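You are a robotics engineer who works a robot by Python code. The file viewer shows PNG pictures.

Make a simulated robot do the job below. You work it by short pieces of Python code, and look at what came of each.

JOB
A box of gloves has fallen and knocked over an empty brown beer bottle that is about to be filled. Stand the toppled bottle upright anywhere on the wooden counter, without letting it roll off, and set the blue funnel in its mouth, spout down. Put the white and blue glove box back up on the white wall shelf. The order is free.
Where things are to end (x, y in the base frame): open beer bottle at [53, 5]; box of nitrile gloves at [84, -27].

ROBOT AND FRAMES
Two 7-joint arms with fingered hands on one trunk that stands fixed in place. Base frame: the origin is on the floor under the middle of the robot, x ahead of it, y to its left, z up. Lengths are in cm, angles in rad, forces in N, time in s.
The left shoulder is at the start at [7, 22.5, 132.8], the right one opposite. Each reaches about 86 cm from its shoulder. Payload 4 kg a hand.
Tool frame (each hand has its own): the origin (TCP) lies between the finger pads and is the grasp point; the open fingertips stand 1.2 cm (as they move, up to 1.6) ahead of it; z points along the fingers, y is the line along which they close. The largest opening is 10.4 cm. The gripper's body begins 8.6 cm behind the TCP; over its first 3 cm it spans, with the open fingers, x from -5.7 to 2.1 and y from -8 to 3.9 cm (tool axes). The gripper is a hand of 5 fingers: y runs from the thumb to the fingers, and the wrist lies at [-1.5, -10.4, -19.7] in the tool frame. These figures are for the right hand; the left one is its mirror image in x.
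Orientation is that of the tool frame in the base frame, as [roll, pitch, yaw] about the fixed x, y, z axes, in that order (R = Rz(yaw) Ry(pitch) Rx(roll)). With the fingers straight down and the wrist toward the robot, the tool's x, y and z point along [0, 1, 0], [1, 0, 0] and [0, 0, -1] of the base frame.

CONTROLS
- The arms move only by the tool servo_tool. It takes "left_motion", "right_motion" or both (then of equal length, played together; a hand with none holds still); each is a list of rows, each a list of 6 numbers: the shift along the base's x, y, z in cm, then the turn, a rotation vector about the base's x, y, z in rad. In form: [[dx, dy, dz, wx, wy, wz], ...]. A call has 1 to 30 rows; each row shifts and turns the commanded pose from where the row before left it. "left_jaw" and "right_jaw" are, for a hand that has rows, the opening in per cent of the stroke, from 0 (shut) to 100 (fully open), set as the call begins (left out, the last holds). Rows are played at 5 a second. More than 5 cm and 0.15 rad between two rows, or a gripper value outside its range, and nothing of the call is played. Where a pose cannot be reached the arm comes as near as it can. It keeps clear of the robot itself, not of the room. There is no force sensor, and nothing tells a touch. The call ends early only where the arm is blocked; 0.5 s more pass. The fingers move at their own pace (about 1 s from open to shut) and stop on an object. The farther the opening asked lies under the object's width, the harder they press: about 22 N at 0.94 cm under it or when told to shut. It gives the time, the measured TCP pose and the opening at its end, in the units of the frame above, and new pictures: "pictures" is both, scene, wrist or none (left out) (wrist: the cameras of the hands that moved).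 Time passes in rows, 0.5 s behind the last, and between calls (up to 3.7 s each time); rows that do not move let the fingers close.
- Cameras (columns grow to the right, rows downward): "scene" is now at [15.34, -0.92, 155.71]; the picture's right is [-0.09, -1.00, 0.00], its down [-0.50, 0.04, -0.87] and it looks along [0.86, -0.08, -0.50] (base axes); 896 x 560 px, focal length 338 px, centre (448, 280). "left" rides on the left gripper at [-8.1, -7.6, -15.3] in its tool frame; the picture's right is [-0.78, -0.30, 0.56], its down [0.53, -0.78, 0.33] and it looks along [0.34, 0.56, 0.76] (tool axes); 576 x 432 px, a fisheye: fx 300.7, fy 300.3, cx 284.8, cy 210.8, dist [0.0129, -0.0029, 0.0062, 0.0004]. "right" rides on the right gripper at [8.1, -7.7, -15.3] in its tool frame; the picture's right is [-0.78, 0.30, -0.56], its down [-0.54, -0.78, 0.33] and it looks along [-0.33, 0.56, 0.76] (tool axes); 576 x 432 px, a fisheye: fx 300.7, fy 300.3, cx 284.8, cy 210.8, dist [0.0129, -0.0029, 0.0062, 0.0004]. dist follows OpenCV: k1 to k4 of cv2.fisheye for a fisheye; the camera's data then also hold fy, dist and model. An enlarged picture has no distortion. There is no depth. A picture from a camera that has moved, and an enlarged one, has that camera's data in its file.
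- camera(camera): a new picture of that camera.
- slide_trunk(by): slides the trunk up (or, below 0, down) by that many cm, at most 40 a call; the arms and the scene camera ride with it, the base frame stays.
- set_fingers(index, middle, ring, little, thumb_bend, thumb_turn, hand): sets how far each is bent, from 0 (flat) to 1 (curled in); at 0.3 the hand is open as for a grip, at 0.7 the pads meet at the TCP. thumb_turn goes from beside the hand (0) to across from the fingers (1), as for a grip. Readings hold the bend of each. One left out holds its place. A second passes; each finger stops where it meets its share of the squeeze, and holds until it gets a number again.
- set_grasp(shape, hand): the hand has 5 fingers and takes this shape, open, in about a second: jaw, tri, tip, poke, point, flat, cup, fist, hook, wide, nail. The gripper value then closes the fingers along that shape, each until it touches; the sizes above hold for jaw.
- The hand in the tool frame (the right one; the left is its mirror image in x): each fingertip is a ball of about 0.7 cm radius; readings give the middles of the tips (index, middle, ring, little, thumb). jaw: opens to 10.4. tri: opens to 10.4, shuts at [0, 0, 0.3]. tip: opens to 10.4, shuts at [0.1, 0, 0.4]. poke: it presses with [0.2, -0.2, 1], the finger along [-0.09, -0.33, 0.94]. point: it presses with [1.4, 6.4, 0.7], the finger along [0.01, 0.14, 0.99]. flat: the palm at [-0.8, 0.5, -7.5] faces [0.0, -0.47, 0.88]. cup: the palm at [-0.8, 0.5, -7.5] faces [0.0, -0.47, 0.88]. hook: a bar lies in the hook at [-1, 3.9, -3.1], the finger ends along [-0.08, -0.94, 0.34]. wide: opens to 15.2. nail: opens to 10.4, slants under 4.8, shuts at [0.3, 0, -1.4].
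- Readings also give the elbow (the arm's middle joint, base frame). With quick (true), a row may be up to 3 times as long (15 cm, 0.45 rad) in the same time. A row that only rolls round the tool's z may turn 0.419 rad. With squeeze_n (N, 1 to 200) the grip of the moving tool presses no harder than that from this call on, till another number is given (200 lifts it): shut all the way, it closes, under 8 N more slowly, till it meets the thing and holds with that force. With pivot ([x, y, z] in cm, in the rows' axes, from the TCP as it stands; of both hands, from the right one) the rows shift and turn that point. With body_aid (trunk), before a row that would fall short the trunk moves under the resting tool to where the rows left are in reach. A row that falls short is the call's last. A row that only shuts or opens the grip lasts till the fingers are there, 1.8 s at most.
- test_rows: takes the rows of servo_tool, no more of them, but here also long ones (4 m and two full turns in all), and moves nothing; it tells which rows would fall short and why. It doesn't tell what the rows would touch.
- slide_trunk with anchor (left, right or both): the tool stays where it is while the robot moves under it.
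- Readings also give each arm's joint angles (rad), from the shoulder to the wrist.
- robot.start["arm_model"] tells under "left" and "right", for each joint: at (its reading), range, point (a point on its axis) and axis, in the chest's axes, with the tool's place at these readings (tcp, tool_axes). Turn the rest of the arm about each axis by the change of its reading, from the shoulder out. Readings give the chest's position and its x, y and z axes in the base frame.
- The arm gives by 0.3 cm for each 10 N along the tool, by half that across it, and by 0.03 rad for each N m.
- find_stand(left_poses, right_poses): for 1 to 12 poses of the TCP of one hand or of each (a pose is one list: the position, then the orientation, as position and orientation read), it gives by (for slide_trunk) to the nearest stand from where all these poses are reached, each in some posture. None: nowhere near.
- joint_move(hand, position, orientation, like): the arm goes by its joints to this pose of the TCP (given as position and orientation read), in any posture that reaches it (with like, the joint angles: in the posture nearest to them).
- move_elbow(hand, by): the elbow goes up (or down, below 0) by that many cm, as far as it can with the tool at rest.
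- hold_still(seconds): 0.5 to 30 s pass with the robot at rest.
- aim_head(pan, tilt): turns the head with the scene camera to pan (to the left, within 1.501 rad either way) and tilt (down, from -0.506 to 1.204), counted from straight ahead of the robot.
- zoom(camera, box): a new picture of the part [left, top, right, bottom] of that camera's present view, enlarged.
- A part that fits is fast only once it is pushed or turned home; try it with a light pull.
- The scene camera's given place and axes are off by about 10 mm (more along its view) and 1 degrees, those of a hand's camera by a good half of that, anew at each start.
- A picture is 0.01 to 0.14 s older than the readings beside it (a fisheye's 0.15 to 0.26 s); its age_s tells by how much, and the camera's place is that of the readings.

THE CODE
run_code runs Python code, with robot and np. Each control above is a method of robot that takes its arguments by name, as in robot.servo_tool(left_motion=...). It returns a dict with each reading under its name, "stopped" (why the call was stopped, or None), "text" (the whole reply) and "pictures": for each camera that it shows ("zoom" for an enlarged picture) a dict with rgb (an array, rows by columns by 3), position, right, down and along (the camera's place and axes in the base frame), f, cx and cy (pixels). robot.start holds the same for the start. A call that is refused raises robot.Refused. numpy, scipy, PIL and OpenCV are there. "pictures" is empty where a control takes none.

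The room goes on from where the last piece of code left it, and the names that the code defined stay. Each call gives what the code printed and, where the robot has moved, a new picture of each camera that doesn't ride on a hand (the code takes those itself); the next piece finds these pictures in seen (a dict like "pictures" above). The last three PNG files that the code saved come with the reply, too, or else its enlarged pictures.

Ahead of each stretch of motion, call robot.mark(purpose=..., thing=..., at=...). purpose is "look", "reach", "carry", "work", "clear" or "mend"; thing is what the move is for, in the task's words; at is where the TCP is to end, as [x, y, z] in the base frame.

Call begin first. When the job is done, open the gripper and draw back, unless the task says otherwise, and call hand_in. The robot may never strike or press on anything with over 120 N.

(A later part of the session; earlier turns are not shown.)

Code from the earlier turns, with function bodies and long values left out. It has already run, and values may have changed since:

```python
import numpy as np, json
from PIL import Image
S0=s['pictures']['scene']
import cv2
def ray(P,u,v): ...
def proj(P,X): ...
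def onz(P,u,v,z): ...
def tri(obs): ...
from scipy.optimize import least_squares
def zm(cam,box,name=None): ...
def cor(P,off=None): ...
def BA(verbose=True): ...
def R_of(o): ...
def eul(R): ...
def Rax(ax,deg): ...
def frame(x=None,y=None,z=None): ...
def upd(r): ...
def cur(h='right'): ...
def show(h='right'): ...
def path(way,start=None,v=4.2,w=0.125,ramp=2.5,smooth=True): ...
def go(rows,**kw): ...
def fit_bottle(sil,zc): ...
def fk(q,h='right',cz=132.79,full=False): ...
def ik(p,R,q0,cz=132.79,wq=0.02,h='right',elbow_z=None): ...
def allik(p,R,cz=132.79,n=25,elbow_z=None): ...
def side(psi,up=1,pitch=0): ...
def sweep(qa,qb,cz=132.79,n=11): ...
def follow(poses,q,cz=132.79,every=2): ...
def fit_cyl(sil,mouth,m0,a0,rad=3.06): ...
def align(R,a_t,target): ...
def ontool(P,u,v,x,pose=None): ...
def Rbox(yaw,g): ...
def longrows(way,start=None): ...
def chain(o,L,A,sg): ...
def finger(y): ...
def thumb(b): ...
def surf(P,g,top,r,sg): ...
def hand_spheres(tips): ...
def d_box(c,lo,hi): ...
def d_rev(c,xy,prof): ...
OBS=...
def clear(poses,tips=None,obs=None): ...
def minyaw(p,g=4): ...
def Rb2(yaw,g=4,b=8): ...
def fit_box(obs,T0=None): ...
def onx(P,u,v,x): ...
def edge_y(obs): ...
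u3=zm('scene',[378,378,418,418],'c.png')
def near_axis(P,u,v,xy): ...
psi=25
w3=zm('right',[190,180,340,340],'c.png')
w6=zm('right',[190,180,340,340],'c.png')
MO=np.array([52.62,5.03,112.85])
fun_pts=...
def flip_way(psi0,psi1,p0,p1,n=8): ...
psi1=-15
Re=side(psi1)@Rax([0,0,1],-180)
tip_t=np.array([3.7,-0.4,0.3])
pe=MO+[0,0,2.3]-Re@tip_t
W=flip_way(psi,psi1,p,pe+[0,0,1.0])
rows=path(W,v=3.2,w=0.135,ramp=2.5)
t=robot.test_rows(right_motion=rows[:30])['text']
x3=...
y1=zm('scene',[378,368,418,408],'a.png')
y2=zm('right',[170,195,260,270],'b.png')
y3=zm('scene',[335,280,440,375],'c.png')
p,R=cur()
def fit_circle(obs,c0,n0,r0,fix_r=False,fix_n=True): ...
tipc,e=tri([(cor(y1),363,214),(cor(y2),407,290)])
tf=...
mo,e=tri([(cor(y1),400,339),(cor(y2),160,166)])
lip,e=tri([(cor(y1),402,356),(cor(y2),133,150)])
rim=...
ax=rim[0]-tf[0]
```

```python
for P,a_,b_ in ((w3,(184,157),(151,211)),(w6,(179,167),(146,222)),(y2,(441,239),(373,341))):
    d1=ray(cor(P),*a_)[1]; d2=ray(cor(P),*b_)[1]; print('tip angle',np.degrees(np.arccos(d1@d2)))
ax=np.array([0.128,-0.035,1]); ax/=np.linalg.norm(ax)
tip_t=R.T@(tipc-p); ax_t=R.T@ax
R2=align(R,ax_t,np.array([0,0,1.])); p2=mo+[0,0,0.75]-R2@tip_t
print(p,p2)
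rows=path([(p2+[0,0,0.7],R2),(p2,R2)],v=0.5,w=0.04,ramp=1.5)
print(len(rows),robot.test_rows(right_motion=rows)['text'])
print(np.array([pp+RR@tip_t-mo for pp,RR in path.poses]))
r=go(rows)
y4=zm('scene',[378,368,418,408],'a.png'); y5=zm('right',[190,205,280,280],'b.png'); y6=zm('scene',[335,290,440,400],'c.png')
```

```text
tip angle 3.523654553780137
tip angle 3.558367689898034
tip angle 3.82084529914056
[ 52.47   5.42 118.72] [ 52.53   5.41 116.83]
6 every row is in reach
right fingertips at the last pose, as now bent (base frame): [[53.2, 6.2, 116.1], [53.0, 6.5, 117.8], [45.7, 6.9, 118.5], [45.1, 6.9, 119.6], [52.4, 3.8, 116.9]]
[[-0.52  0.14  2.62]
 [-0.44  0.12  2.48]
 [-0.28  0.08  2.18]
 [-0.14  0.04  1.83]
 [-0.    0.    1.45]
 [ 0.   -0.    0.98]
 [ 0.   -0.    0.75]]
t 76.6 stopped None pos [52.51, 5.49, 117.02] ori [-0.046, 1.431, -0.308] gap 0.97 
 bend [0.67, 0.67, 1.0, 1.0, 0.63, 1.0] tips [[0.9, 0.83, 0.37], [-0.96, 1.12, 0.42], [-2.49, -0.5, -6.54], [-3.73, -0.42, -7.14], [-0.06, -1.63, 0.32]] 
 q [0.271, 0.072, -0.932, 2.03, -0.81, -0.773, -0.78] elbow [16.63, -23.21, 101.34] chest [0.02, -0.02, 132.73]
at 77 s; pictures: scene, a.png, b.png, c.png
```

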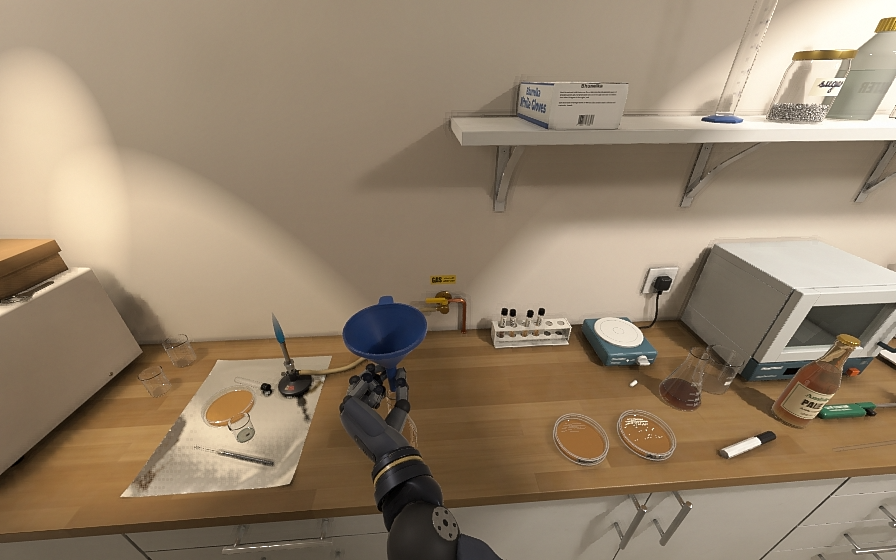

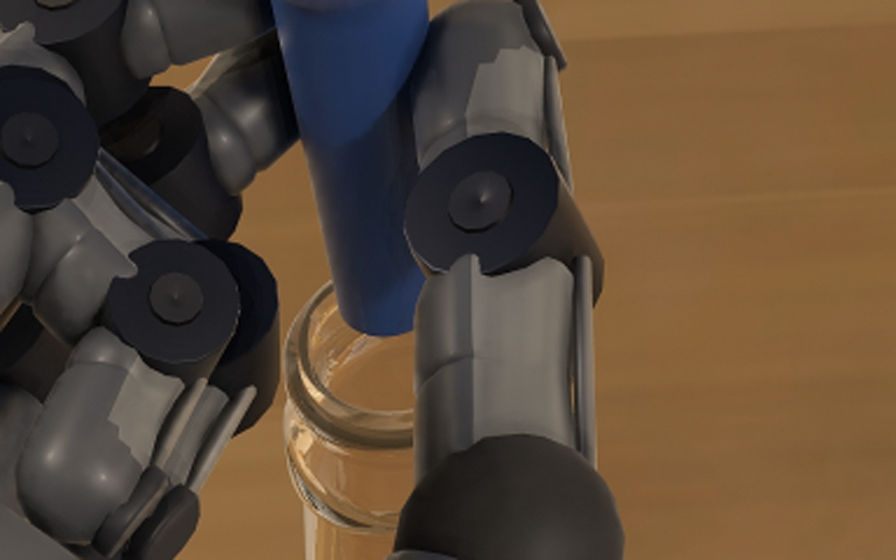

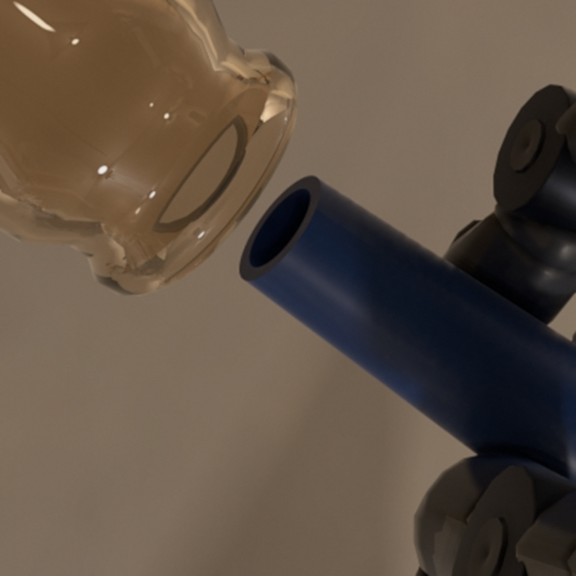

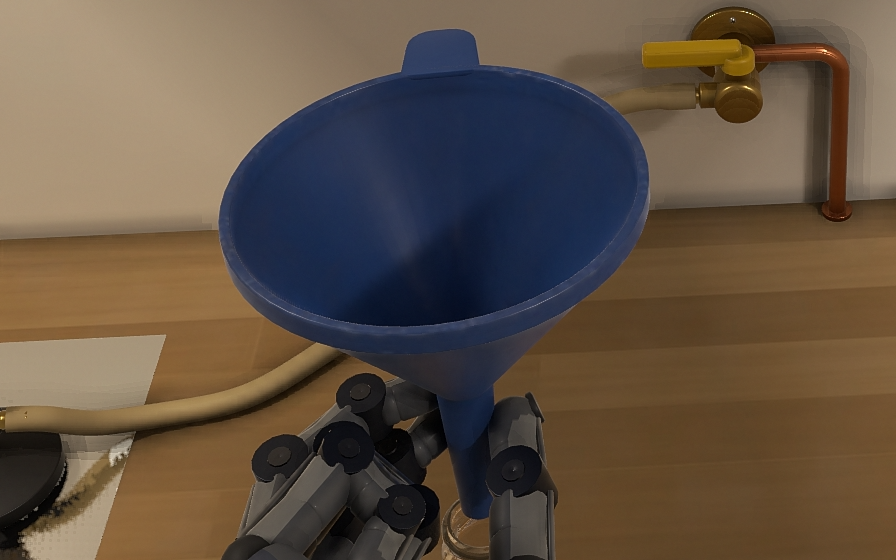

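```python
p,R=cur()
y7=zm('right',[190,180,340,340])
A=np.hstack([w6['rgb'][120:360,100:340],np.clip(y7['rgb'][120:360,100:340].astype(float)*1.5,0,255).astype(np.uint8)])
Image.fromarray(A).resize((1440,720),Image.LANCZOS).save('a.png')
tipc,e=tri([(cor(y4),390,295),(cor(y5),280,228)]); print('tip',tipc,e,R.T@(tipc-p))
lip,e=tri([(cor(y4),402,356),(cor(y5),192,172)]); print('lip',lip,e)
print('tip-lip',tipc-lip)
d1=ray(cor(y5),276,55)[1]; d2=ray(cor(y5),110,290)[1]; a_l=np.arccos(d1@d2)
d1=ray(cor(y5),314,176)[1]; d2=ray(cor(y5),245,279)[1]; a_t=np.arccos(d1@d2)
c=cor(y5)['position']; print('diam lip',2*np.sin(a_l/2)*np.linalg.norm(lip-c),'tip',a_t*np.linalg.norm(tipc-c))
print('scene lip diam',np.arccos(ray(cor(u3),284,235)[1]@ray(cor(u3),520,200)[1])*np.linalg.norm(lip-cor(u3)['position']))
```

```text
tip [ 52.89   5.15 113.28] [0.05, 0.05] [ 3.76 -0.21 -0.07]
lip [ 52.92   5.1  112.24] [0.05, 0.05]
tip-lip [-0.03  0.04  1.04]
diam lip 2.693913588413682 tip 1.1934441787564154
scene lip diam 2.6675642186791877
at 77 s; pictures: a.png
```

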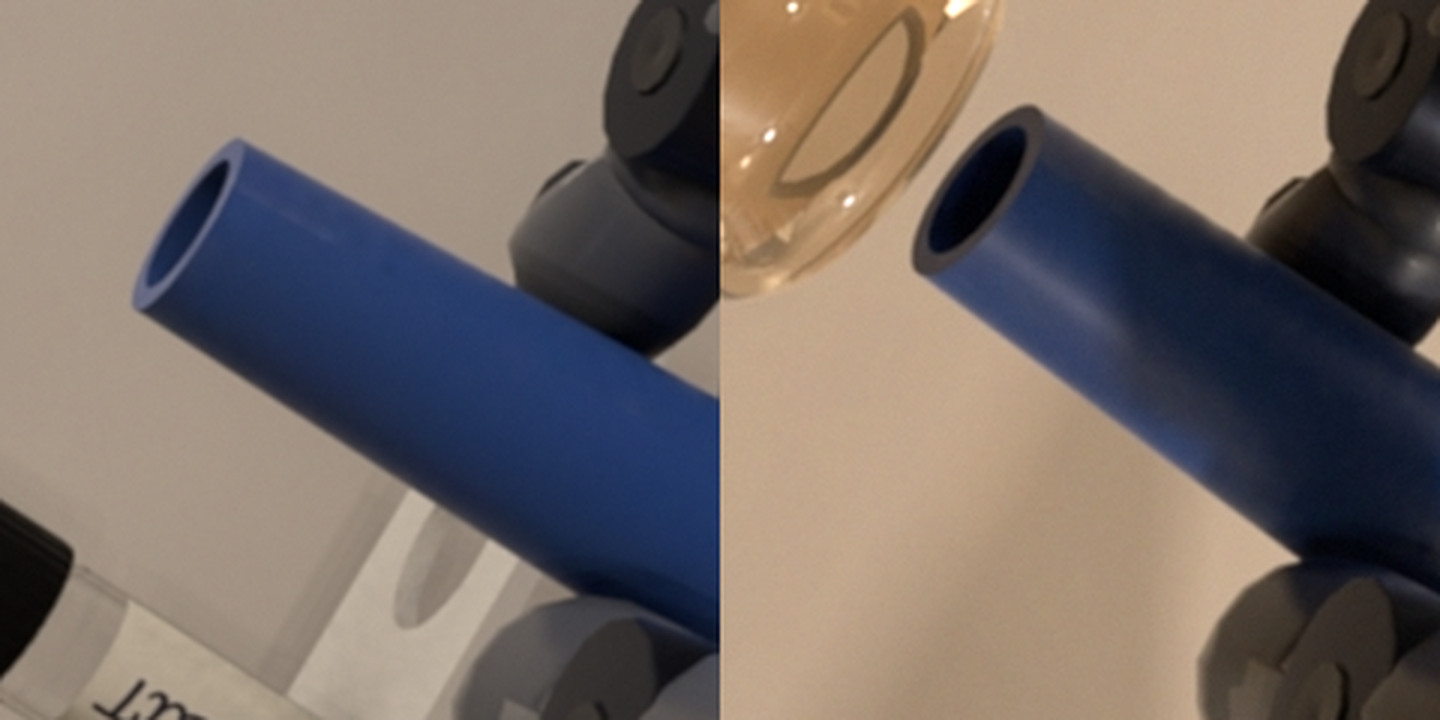

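```python
r=go([[0.01,-0.01,-d,0,0,0] for d in (0.3,0.5,0.55,0.5,0.3)])
y8=zm('scene',[368,365,428,425],'a.png'); y9=zm('right',[190,190,320,320],'b.png')
```

```text
t 78.0 stopped None pos [52.62, 5.5, 114.76] ori [-0.046, 1.431, -0.308] gap 0.97 
 bend [0.67, 0.67, 1.0, 1.0, 0.63, 1.0] tips [[0.9, 0.83, 0.37], [-0.96, 1.12, 0.42], [-2.49, -0.5, -6.54], [-3.73, -0.42, -7.14], [-0.06, -1.63, 0.32]] 
 q [0.23, 0.08, -0.925, 1.99, -0.878, -0.716, -0.719] elbow [15.75, -23.53, 100.72] chest [0.02, -0.02, 132.73]
at 78 s; pictures: scene, a.png, b.png
```

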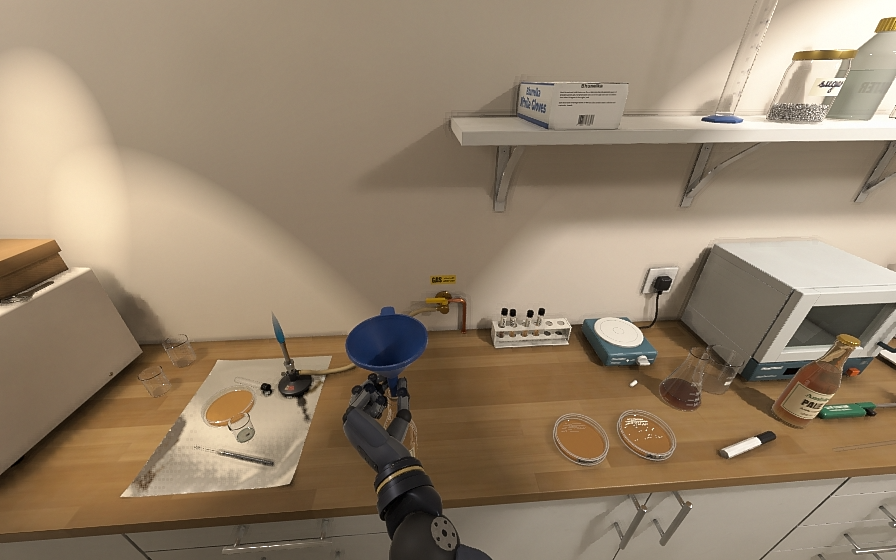

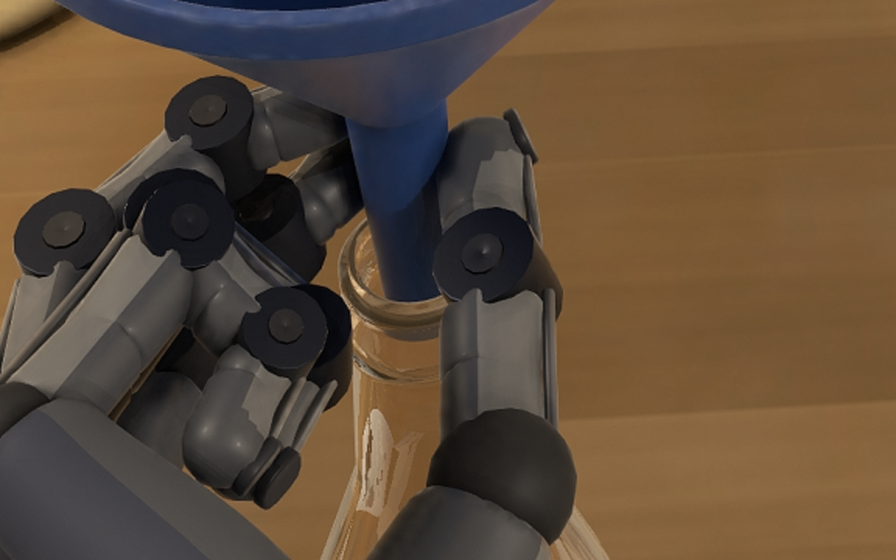

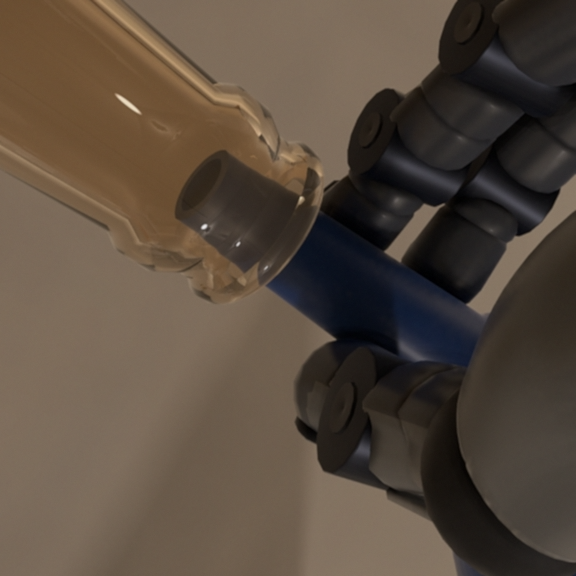

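```python
p,R=cur()
pend=np.array([40.5,-6,112.5])
rows_back=path([(p-R[:,2]*5.5,R),(pend,Rax([0,0,1],8)@R)],v=2.6,ramp=2.5)
print(len(rows_back),robot.test_rows(right_motion=rows_back)['text'])
clear(path.poses,tips=[[0.9,5.5,0.4],[-0.8,5.6,0.4],[-2.5,-0.5,-6.5],[-3.7,-0.4,-7.1],[0,-5.8,0.2]],obs=['bottle','counter'])
robot.mark(purpose='clear',thing='blue funnel',at=pend.tolist())
r=go([[0]*6],right_jaw=26)
y10=zm('scene',[335,295,445,440],'a.png'); y11=zm('right',[170,170,340,340],'b.png')
```

```text
11 every row is in reach
right fingertips at the last pose, as now bent (base frame): [[41.0, -5.3, 111.6], [40.8, -5.0, 113.4], [33.5, -5.6, 114.1], [32.9, -5.7, 115.2], [40.5, -7.7, 112.5]]
bottle [ 3.2  3.5  3.7  4.9  6.2  6.6  6.9  7.3  8.   8.9  9.7 10.1]
counter [15.5 15.8 16.7 18.1 19.6 20.7 21.6 21.6 21.5 21.5 21.5 21.5]
t 79.5 stopped None pos [52.61, 5.5, 114.77] ori [-0.046, 1.431, -0.308] gap 2.72 
 bend [0.59, 0.6, 0.96, 0.97, 0.59, 1.0] tips [[0.87, 2.11, 0.36], [-0.88, 2.0, 0.36], [-2.47, -0.64, -5.68], [-3.66, -0.62, -6.37], [-0.05, -2.4, 0.31]] 
 q [0.23, 0.08, -0.925, 1.991, -0.876, -0.717, -0.721] elbow [15.75, -23.53, 100.72] chest [0.02, -0.03, 132.73]
at 79 s; pictures: scene, a.png, b.png
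```

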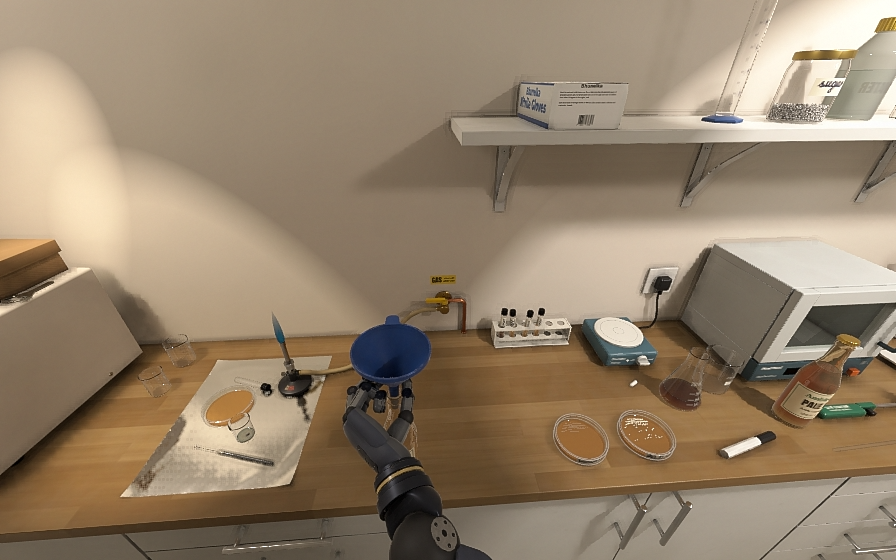

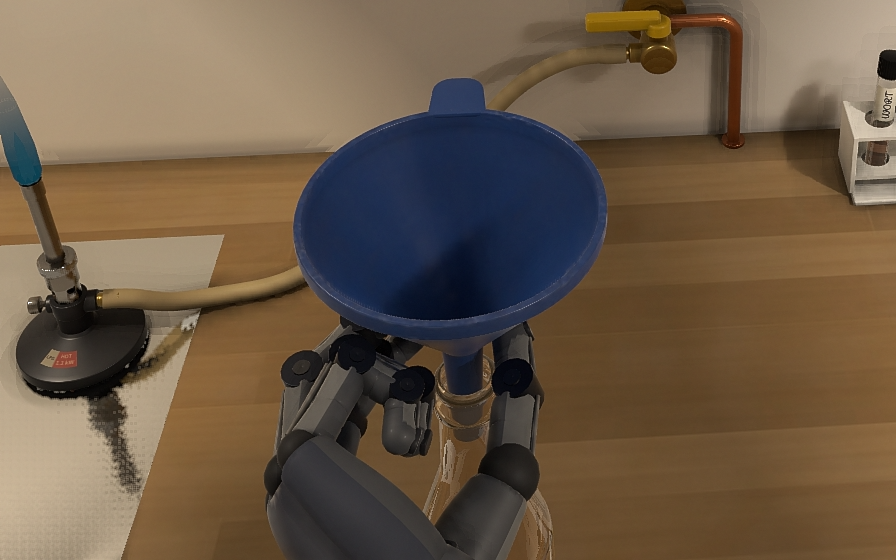

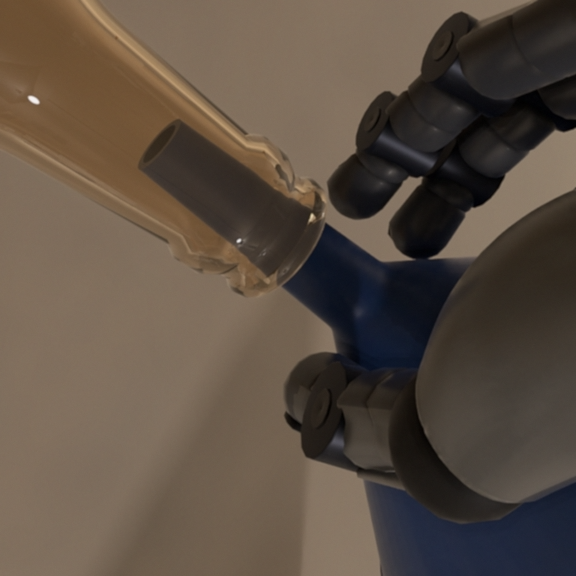

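```python
r=go(rows_back,right_jaw=100)
f_1=zm('scene',[335,300,465,500],'a.png'); f_2=zm('left',[365,190,480,300],'b.png'); f_3=zm('right',[0,60,330,420],'c.png')
```

```text
t 82.1 stopped None pos [40.39, -5.99, 112.53] ori [-0.039, 1.437, -0.16] gap 10.36 
 bend [0.3, 0.3, 0.95, 0.96, 0.33, 0.97] tips [[0.92, 5.85, 0.35], [-0.92, 6.03, 0.36], [-2.53, -0.69, -5.51], [-3.6, -0.81, -6.21], [-0.03, -5.95, 0.08]] 
 q [-0.15, 0.607, -0.857, 2.428, -1.045, -0.545, -0.442] elbow [4.18, -40.11, 105.19] chest [0.01, 0.04, 132.78]
at 82 s; pictures: scene, a.png, b.png, c.png
```

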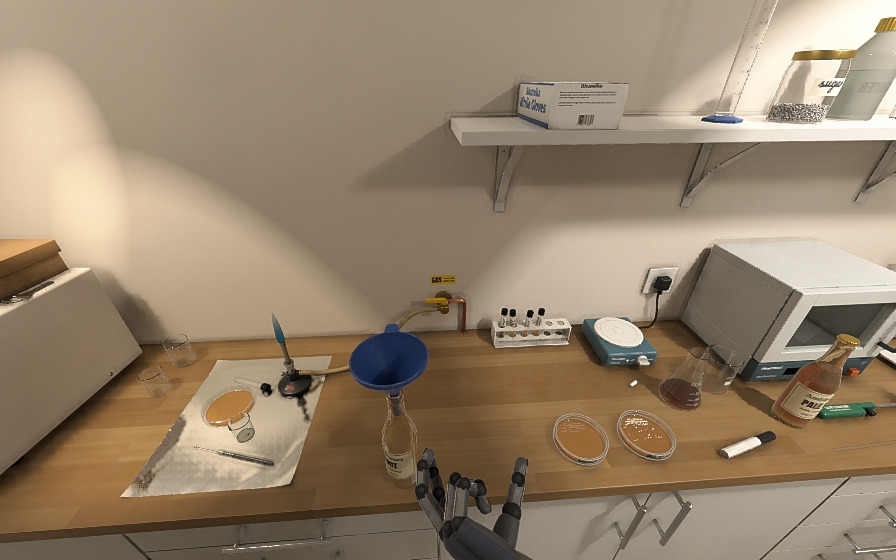

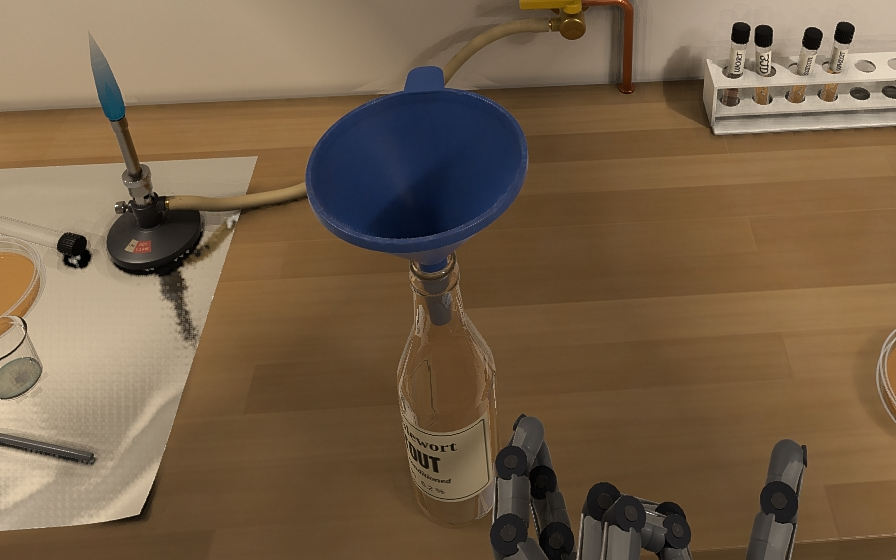

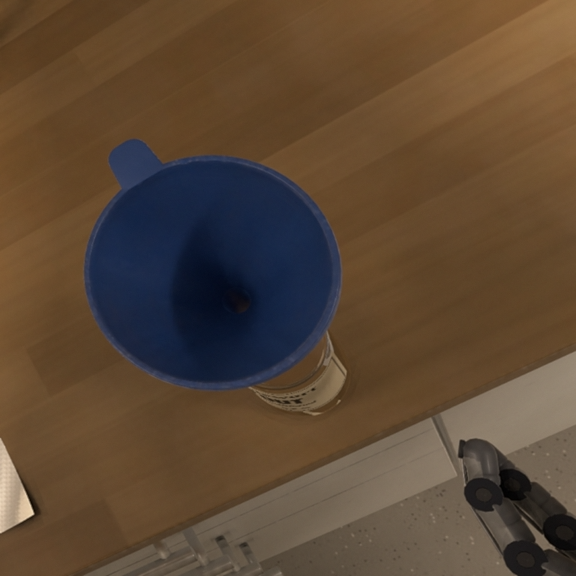

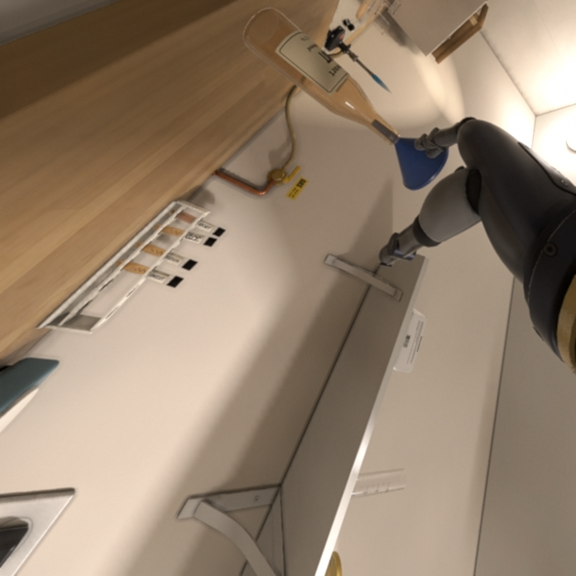

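```python
f_4=zm('right',[215,95,335,200],'a.png'); f_5=zm('scene',[490,55,660,160],'b.png')
S1=robot.camera(camera='scene')['pictures']['scene']; S1['cam']='scene'
g0=cv2.GaussianBlur(S0['rgb'].astype(np.float32),(0,0),1.2); g1_=cv2.GaussianBlur(S1['rgb'].astype(np.float32),(0,0),1.2)
D=np.clip(np.abs(g0-g1_).max(2)*4,0,255).astype(np.uint8); Image.fromarray(D).save('c.png')
print('bottle mouth',onz(cor(f_1),434,266,112.85))
print('box front bottom corners',onz(cor(S1),549,129,148.1),onz(cor(S1),619,128,148.1), onx(S1,549,129,73.2),onx(S1,619,128,73.2))
```

```text
bottle mouth [ 52.11   4.87 112.85]
box front bottom corners [ 74.65 -21.74 148.1 ] [ 74.97 -33.82 148.1 ] [ 73.2  -21.23 148.28] [ 73.2  -32.84 148.32]
at 82 s; pictures: a.png, b.png, c.png
```

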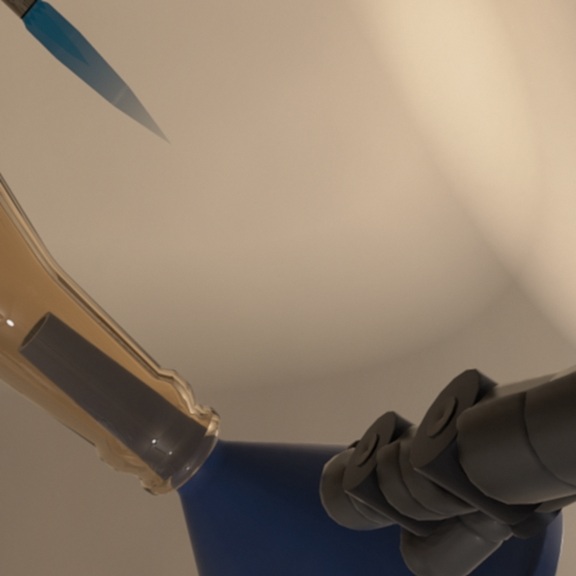

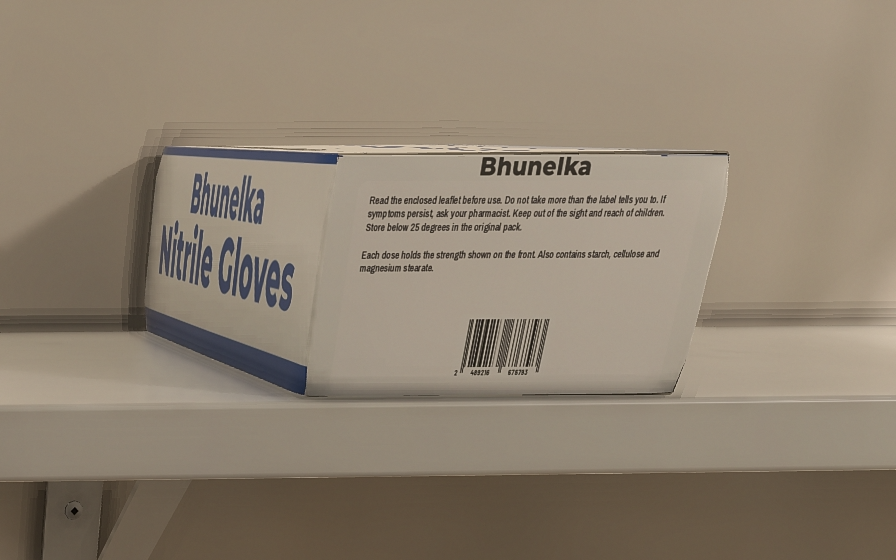

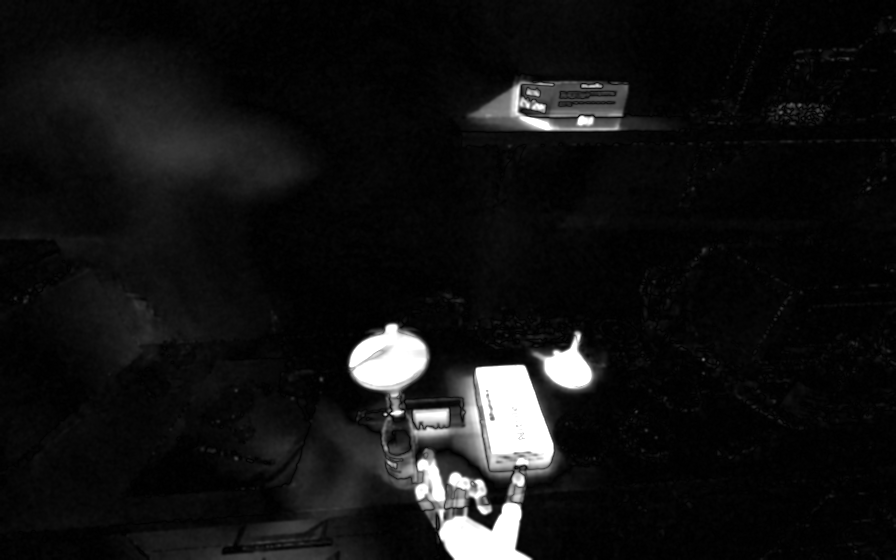

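Request:
hand_in()

```text
Handed in.
```

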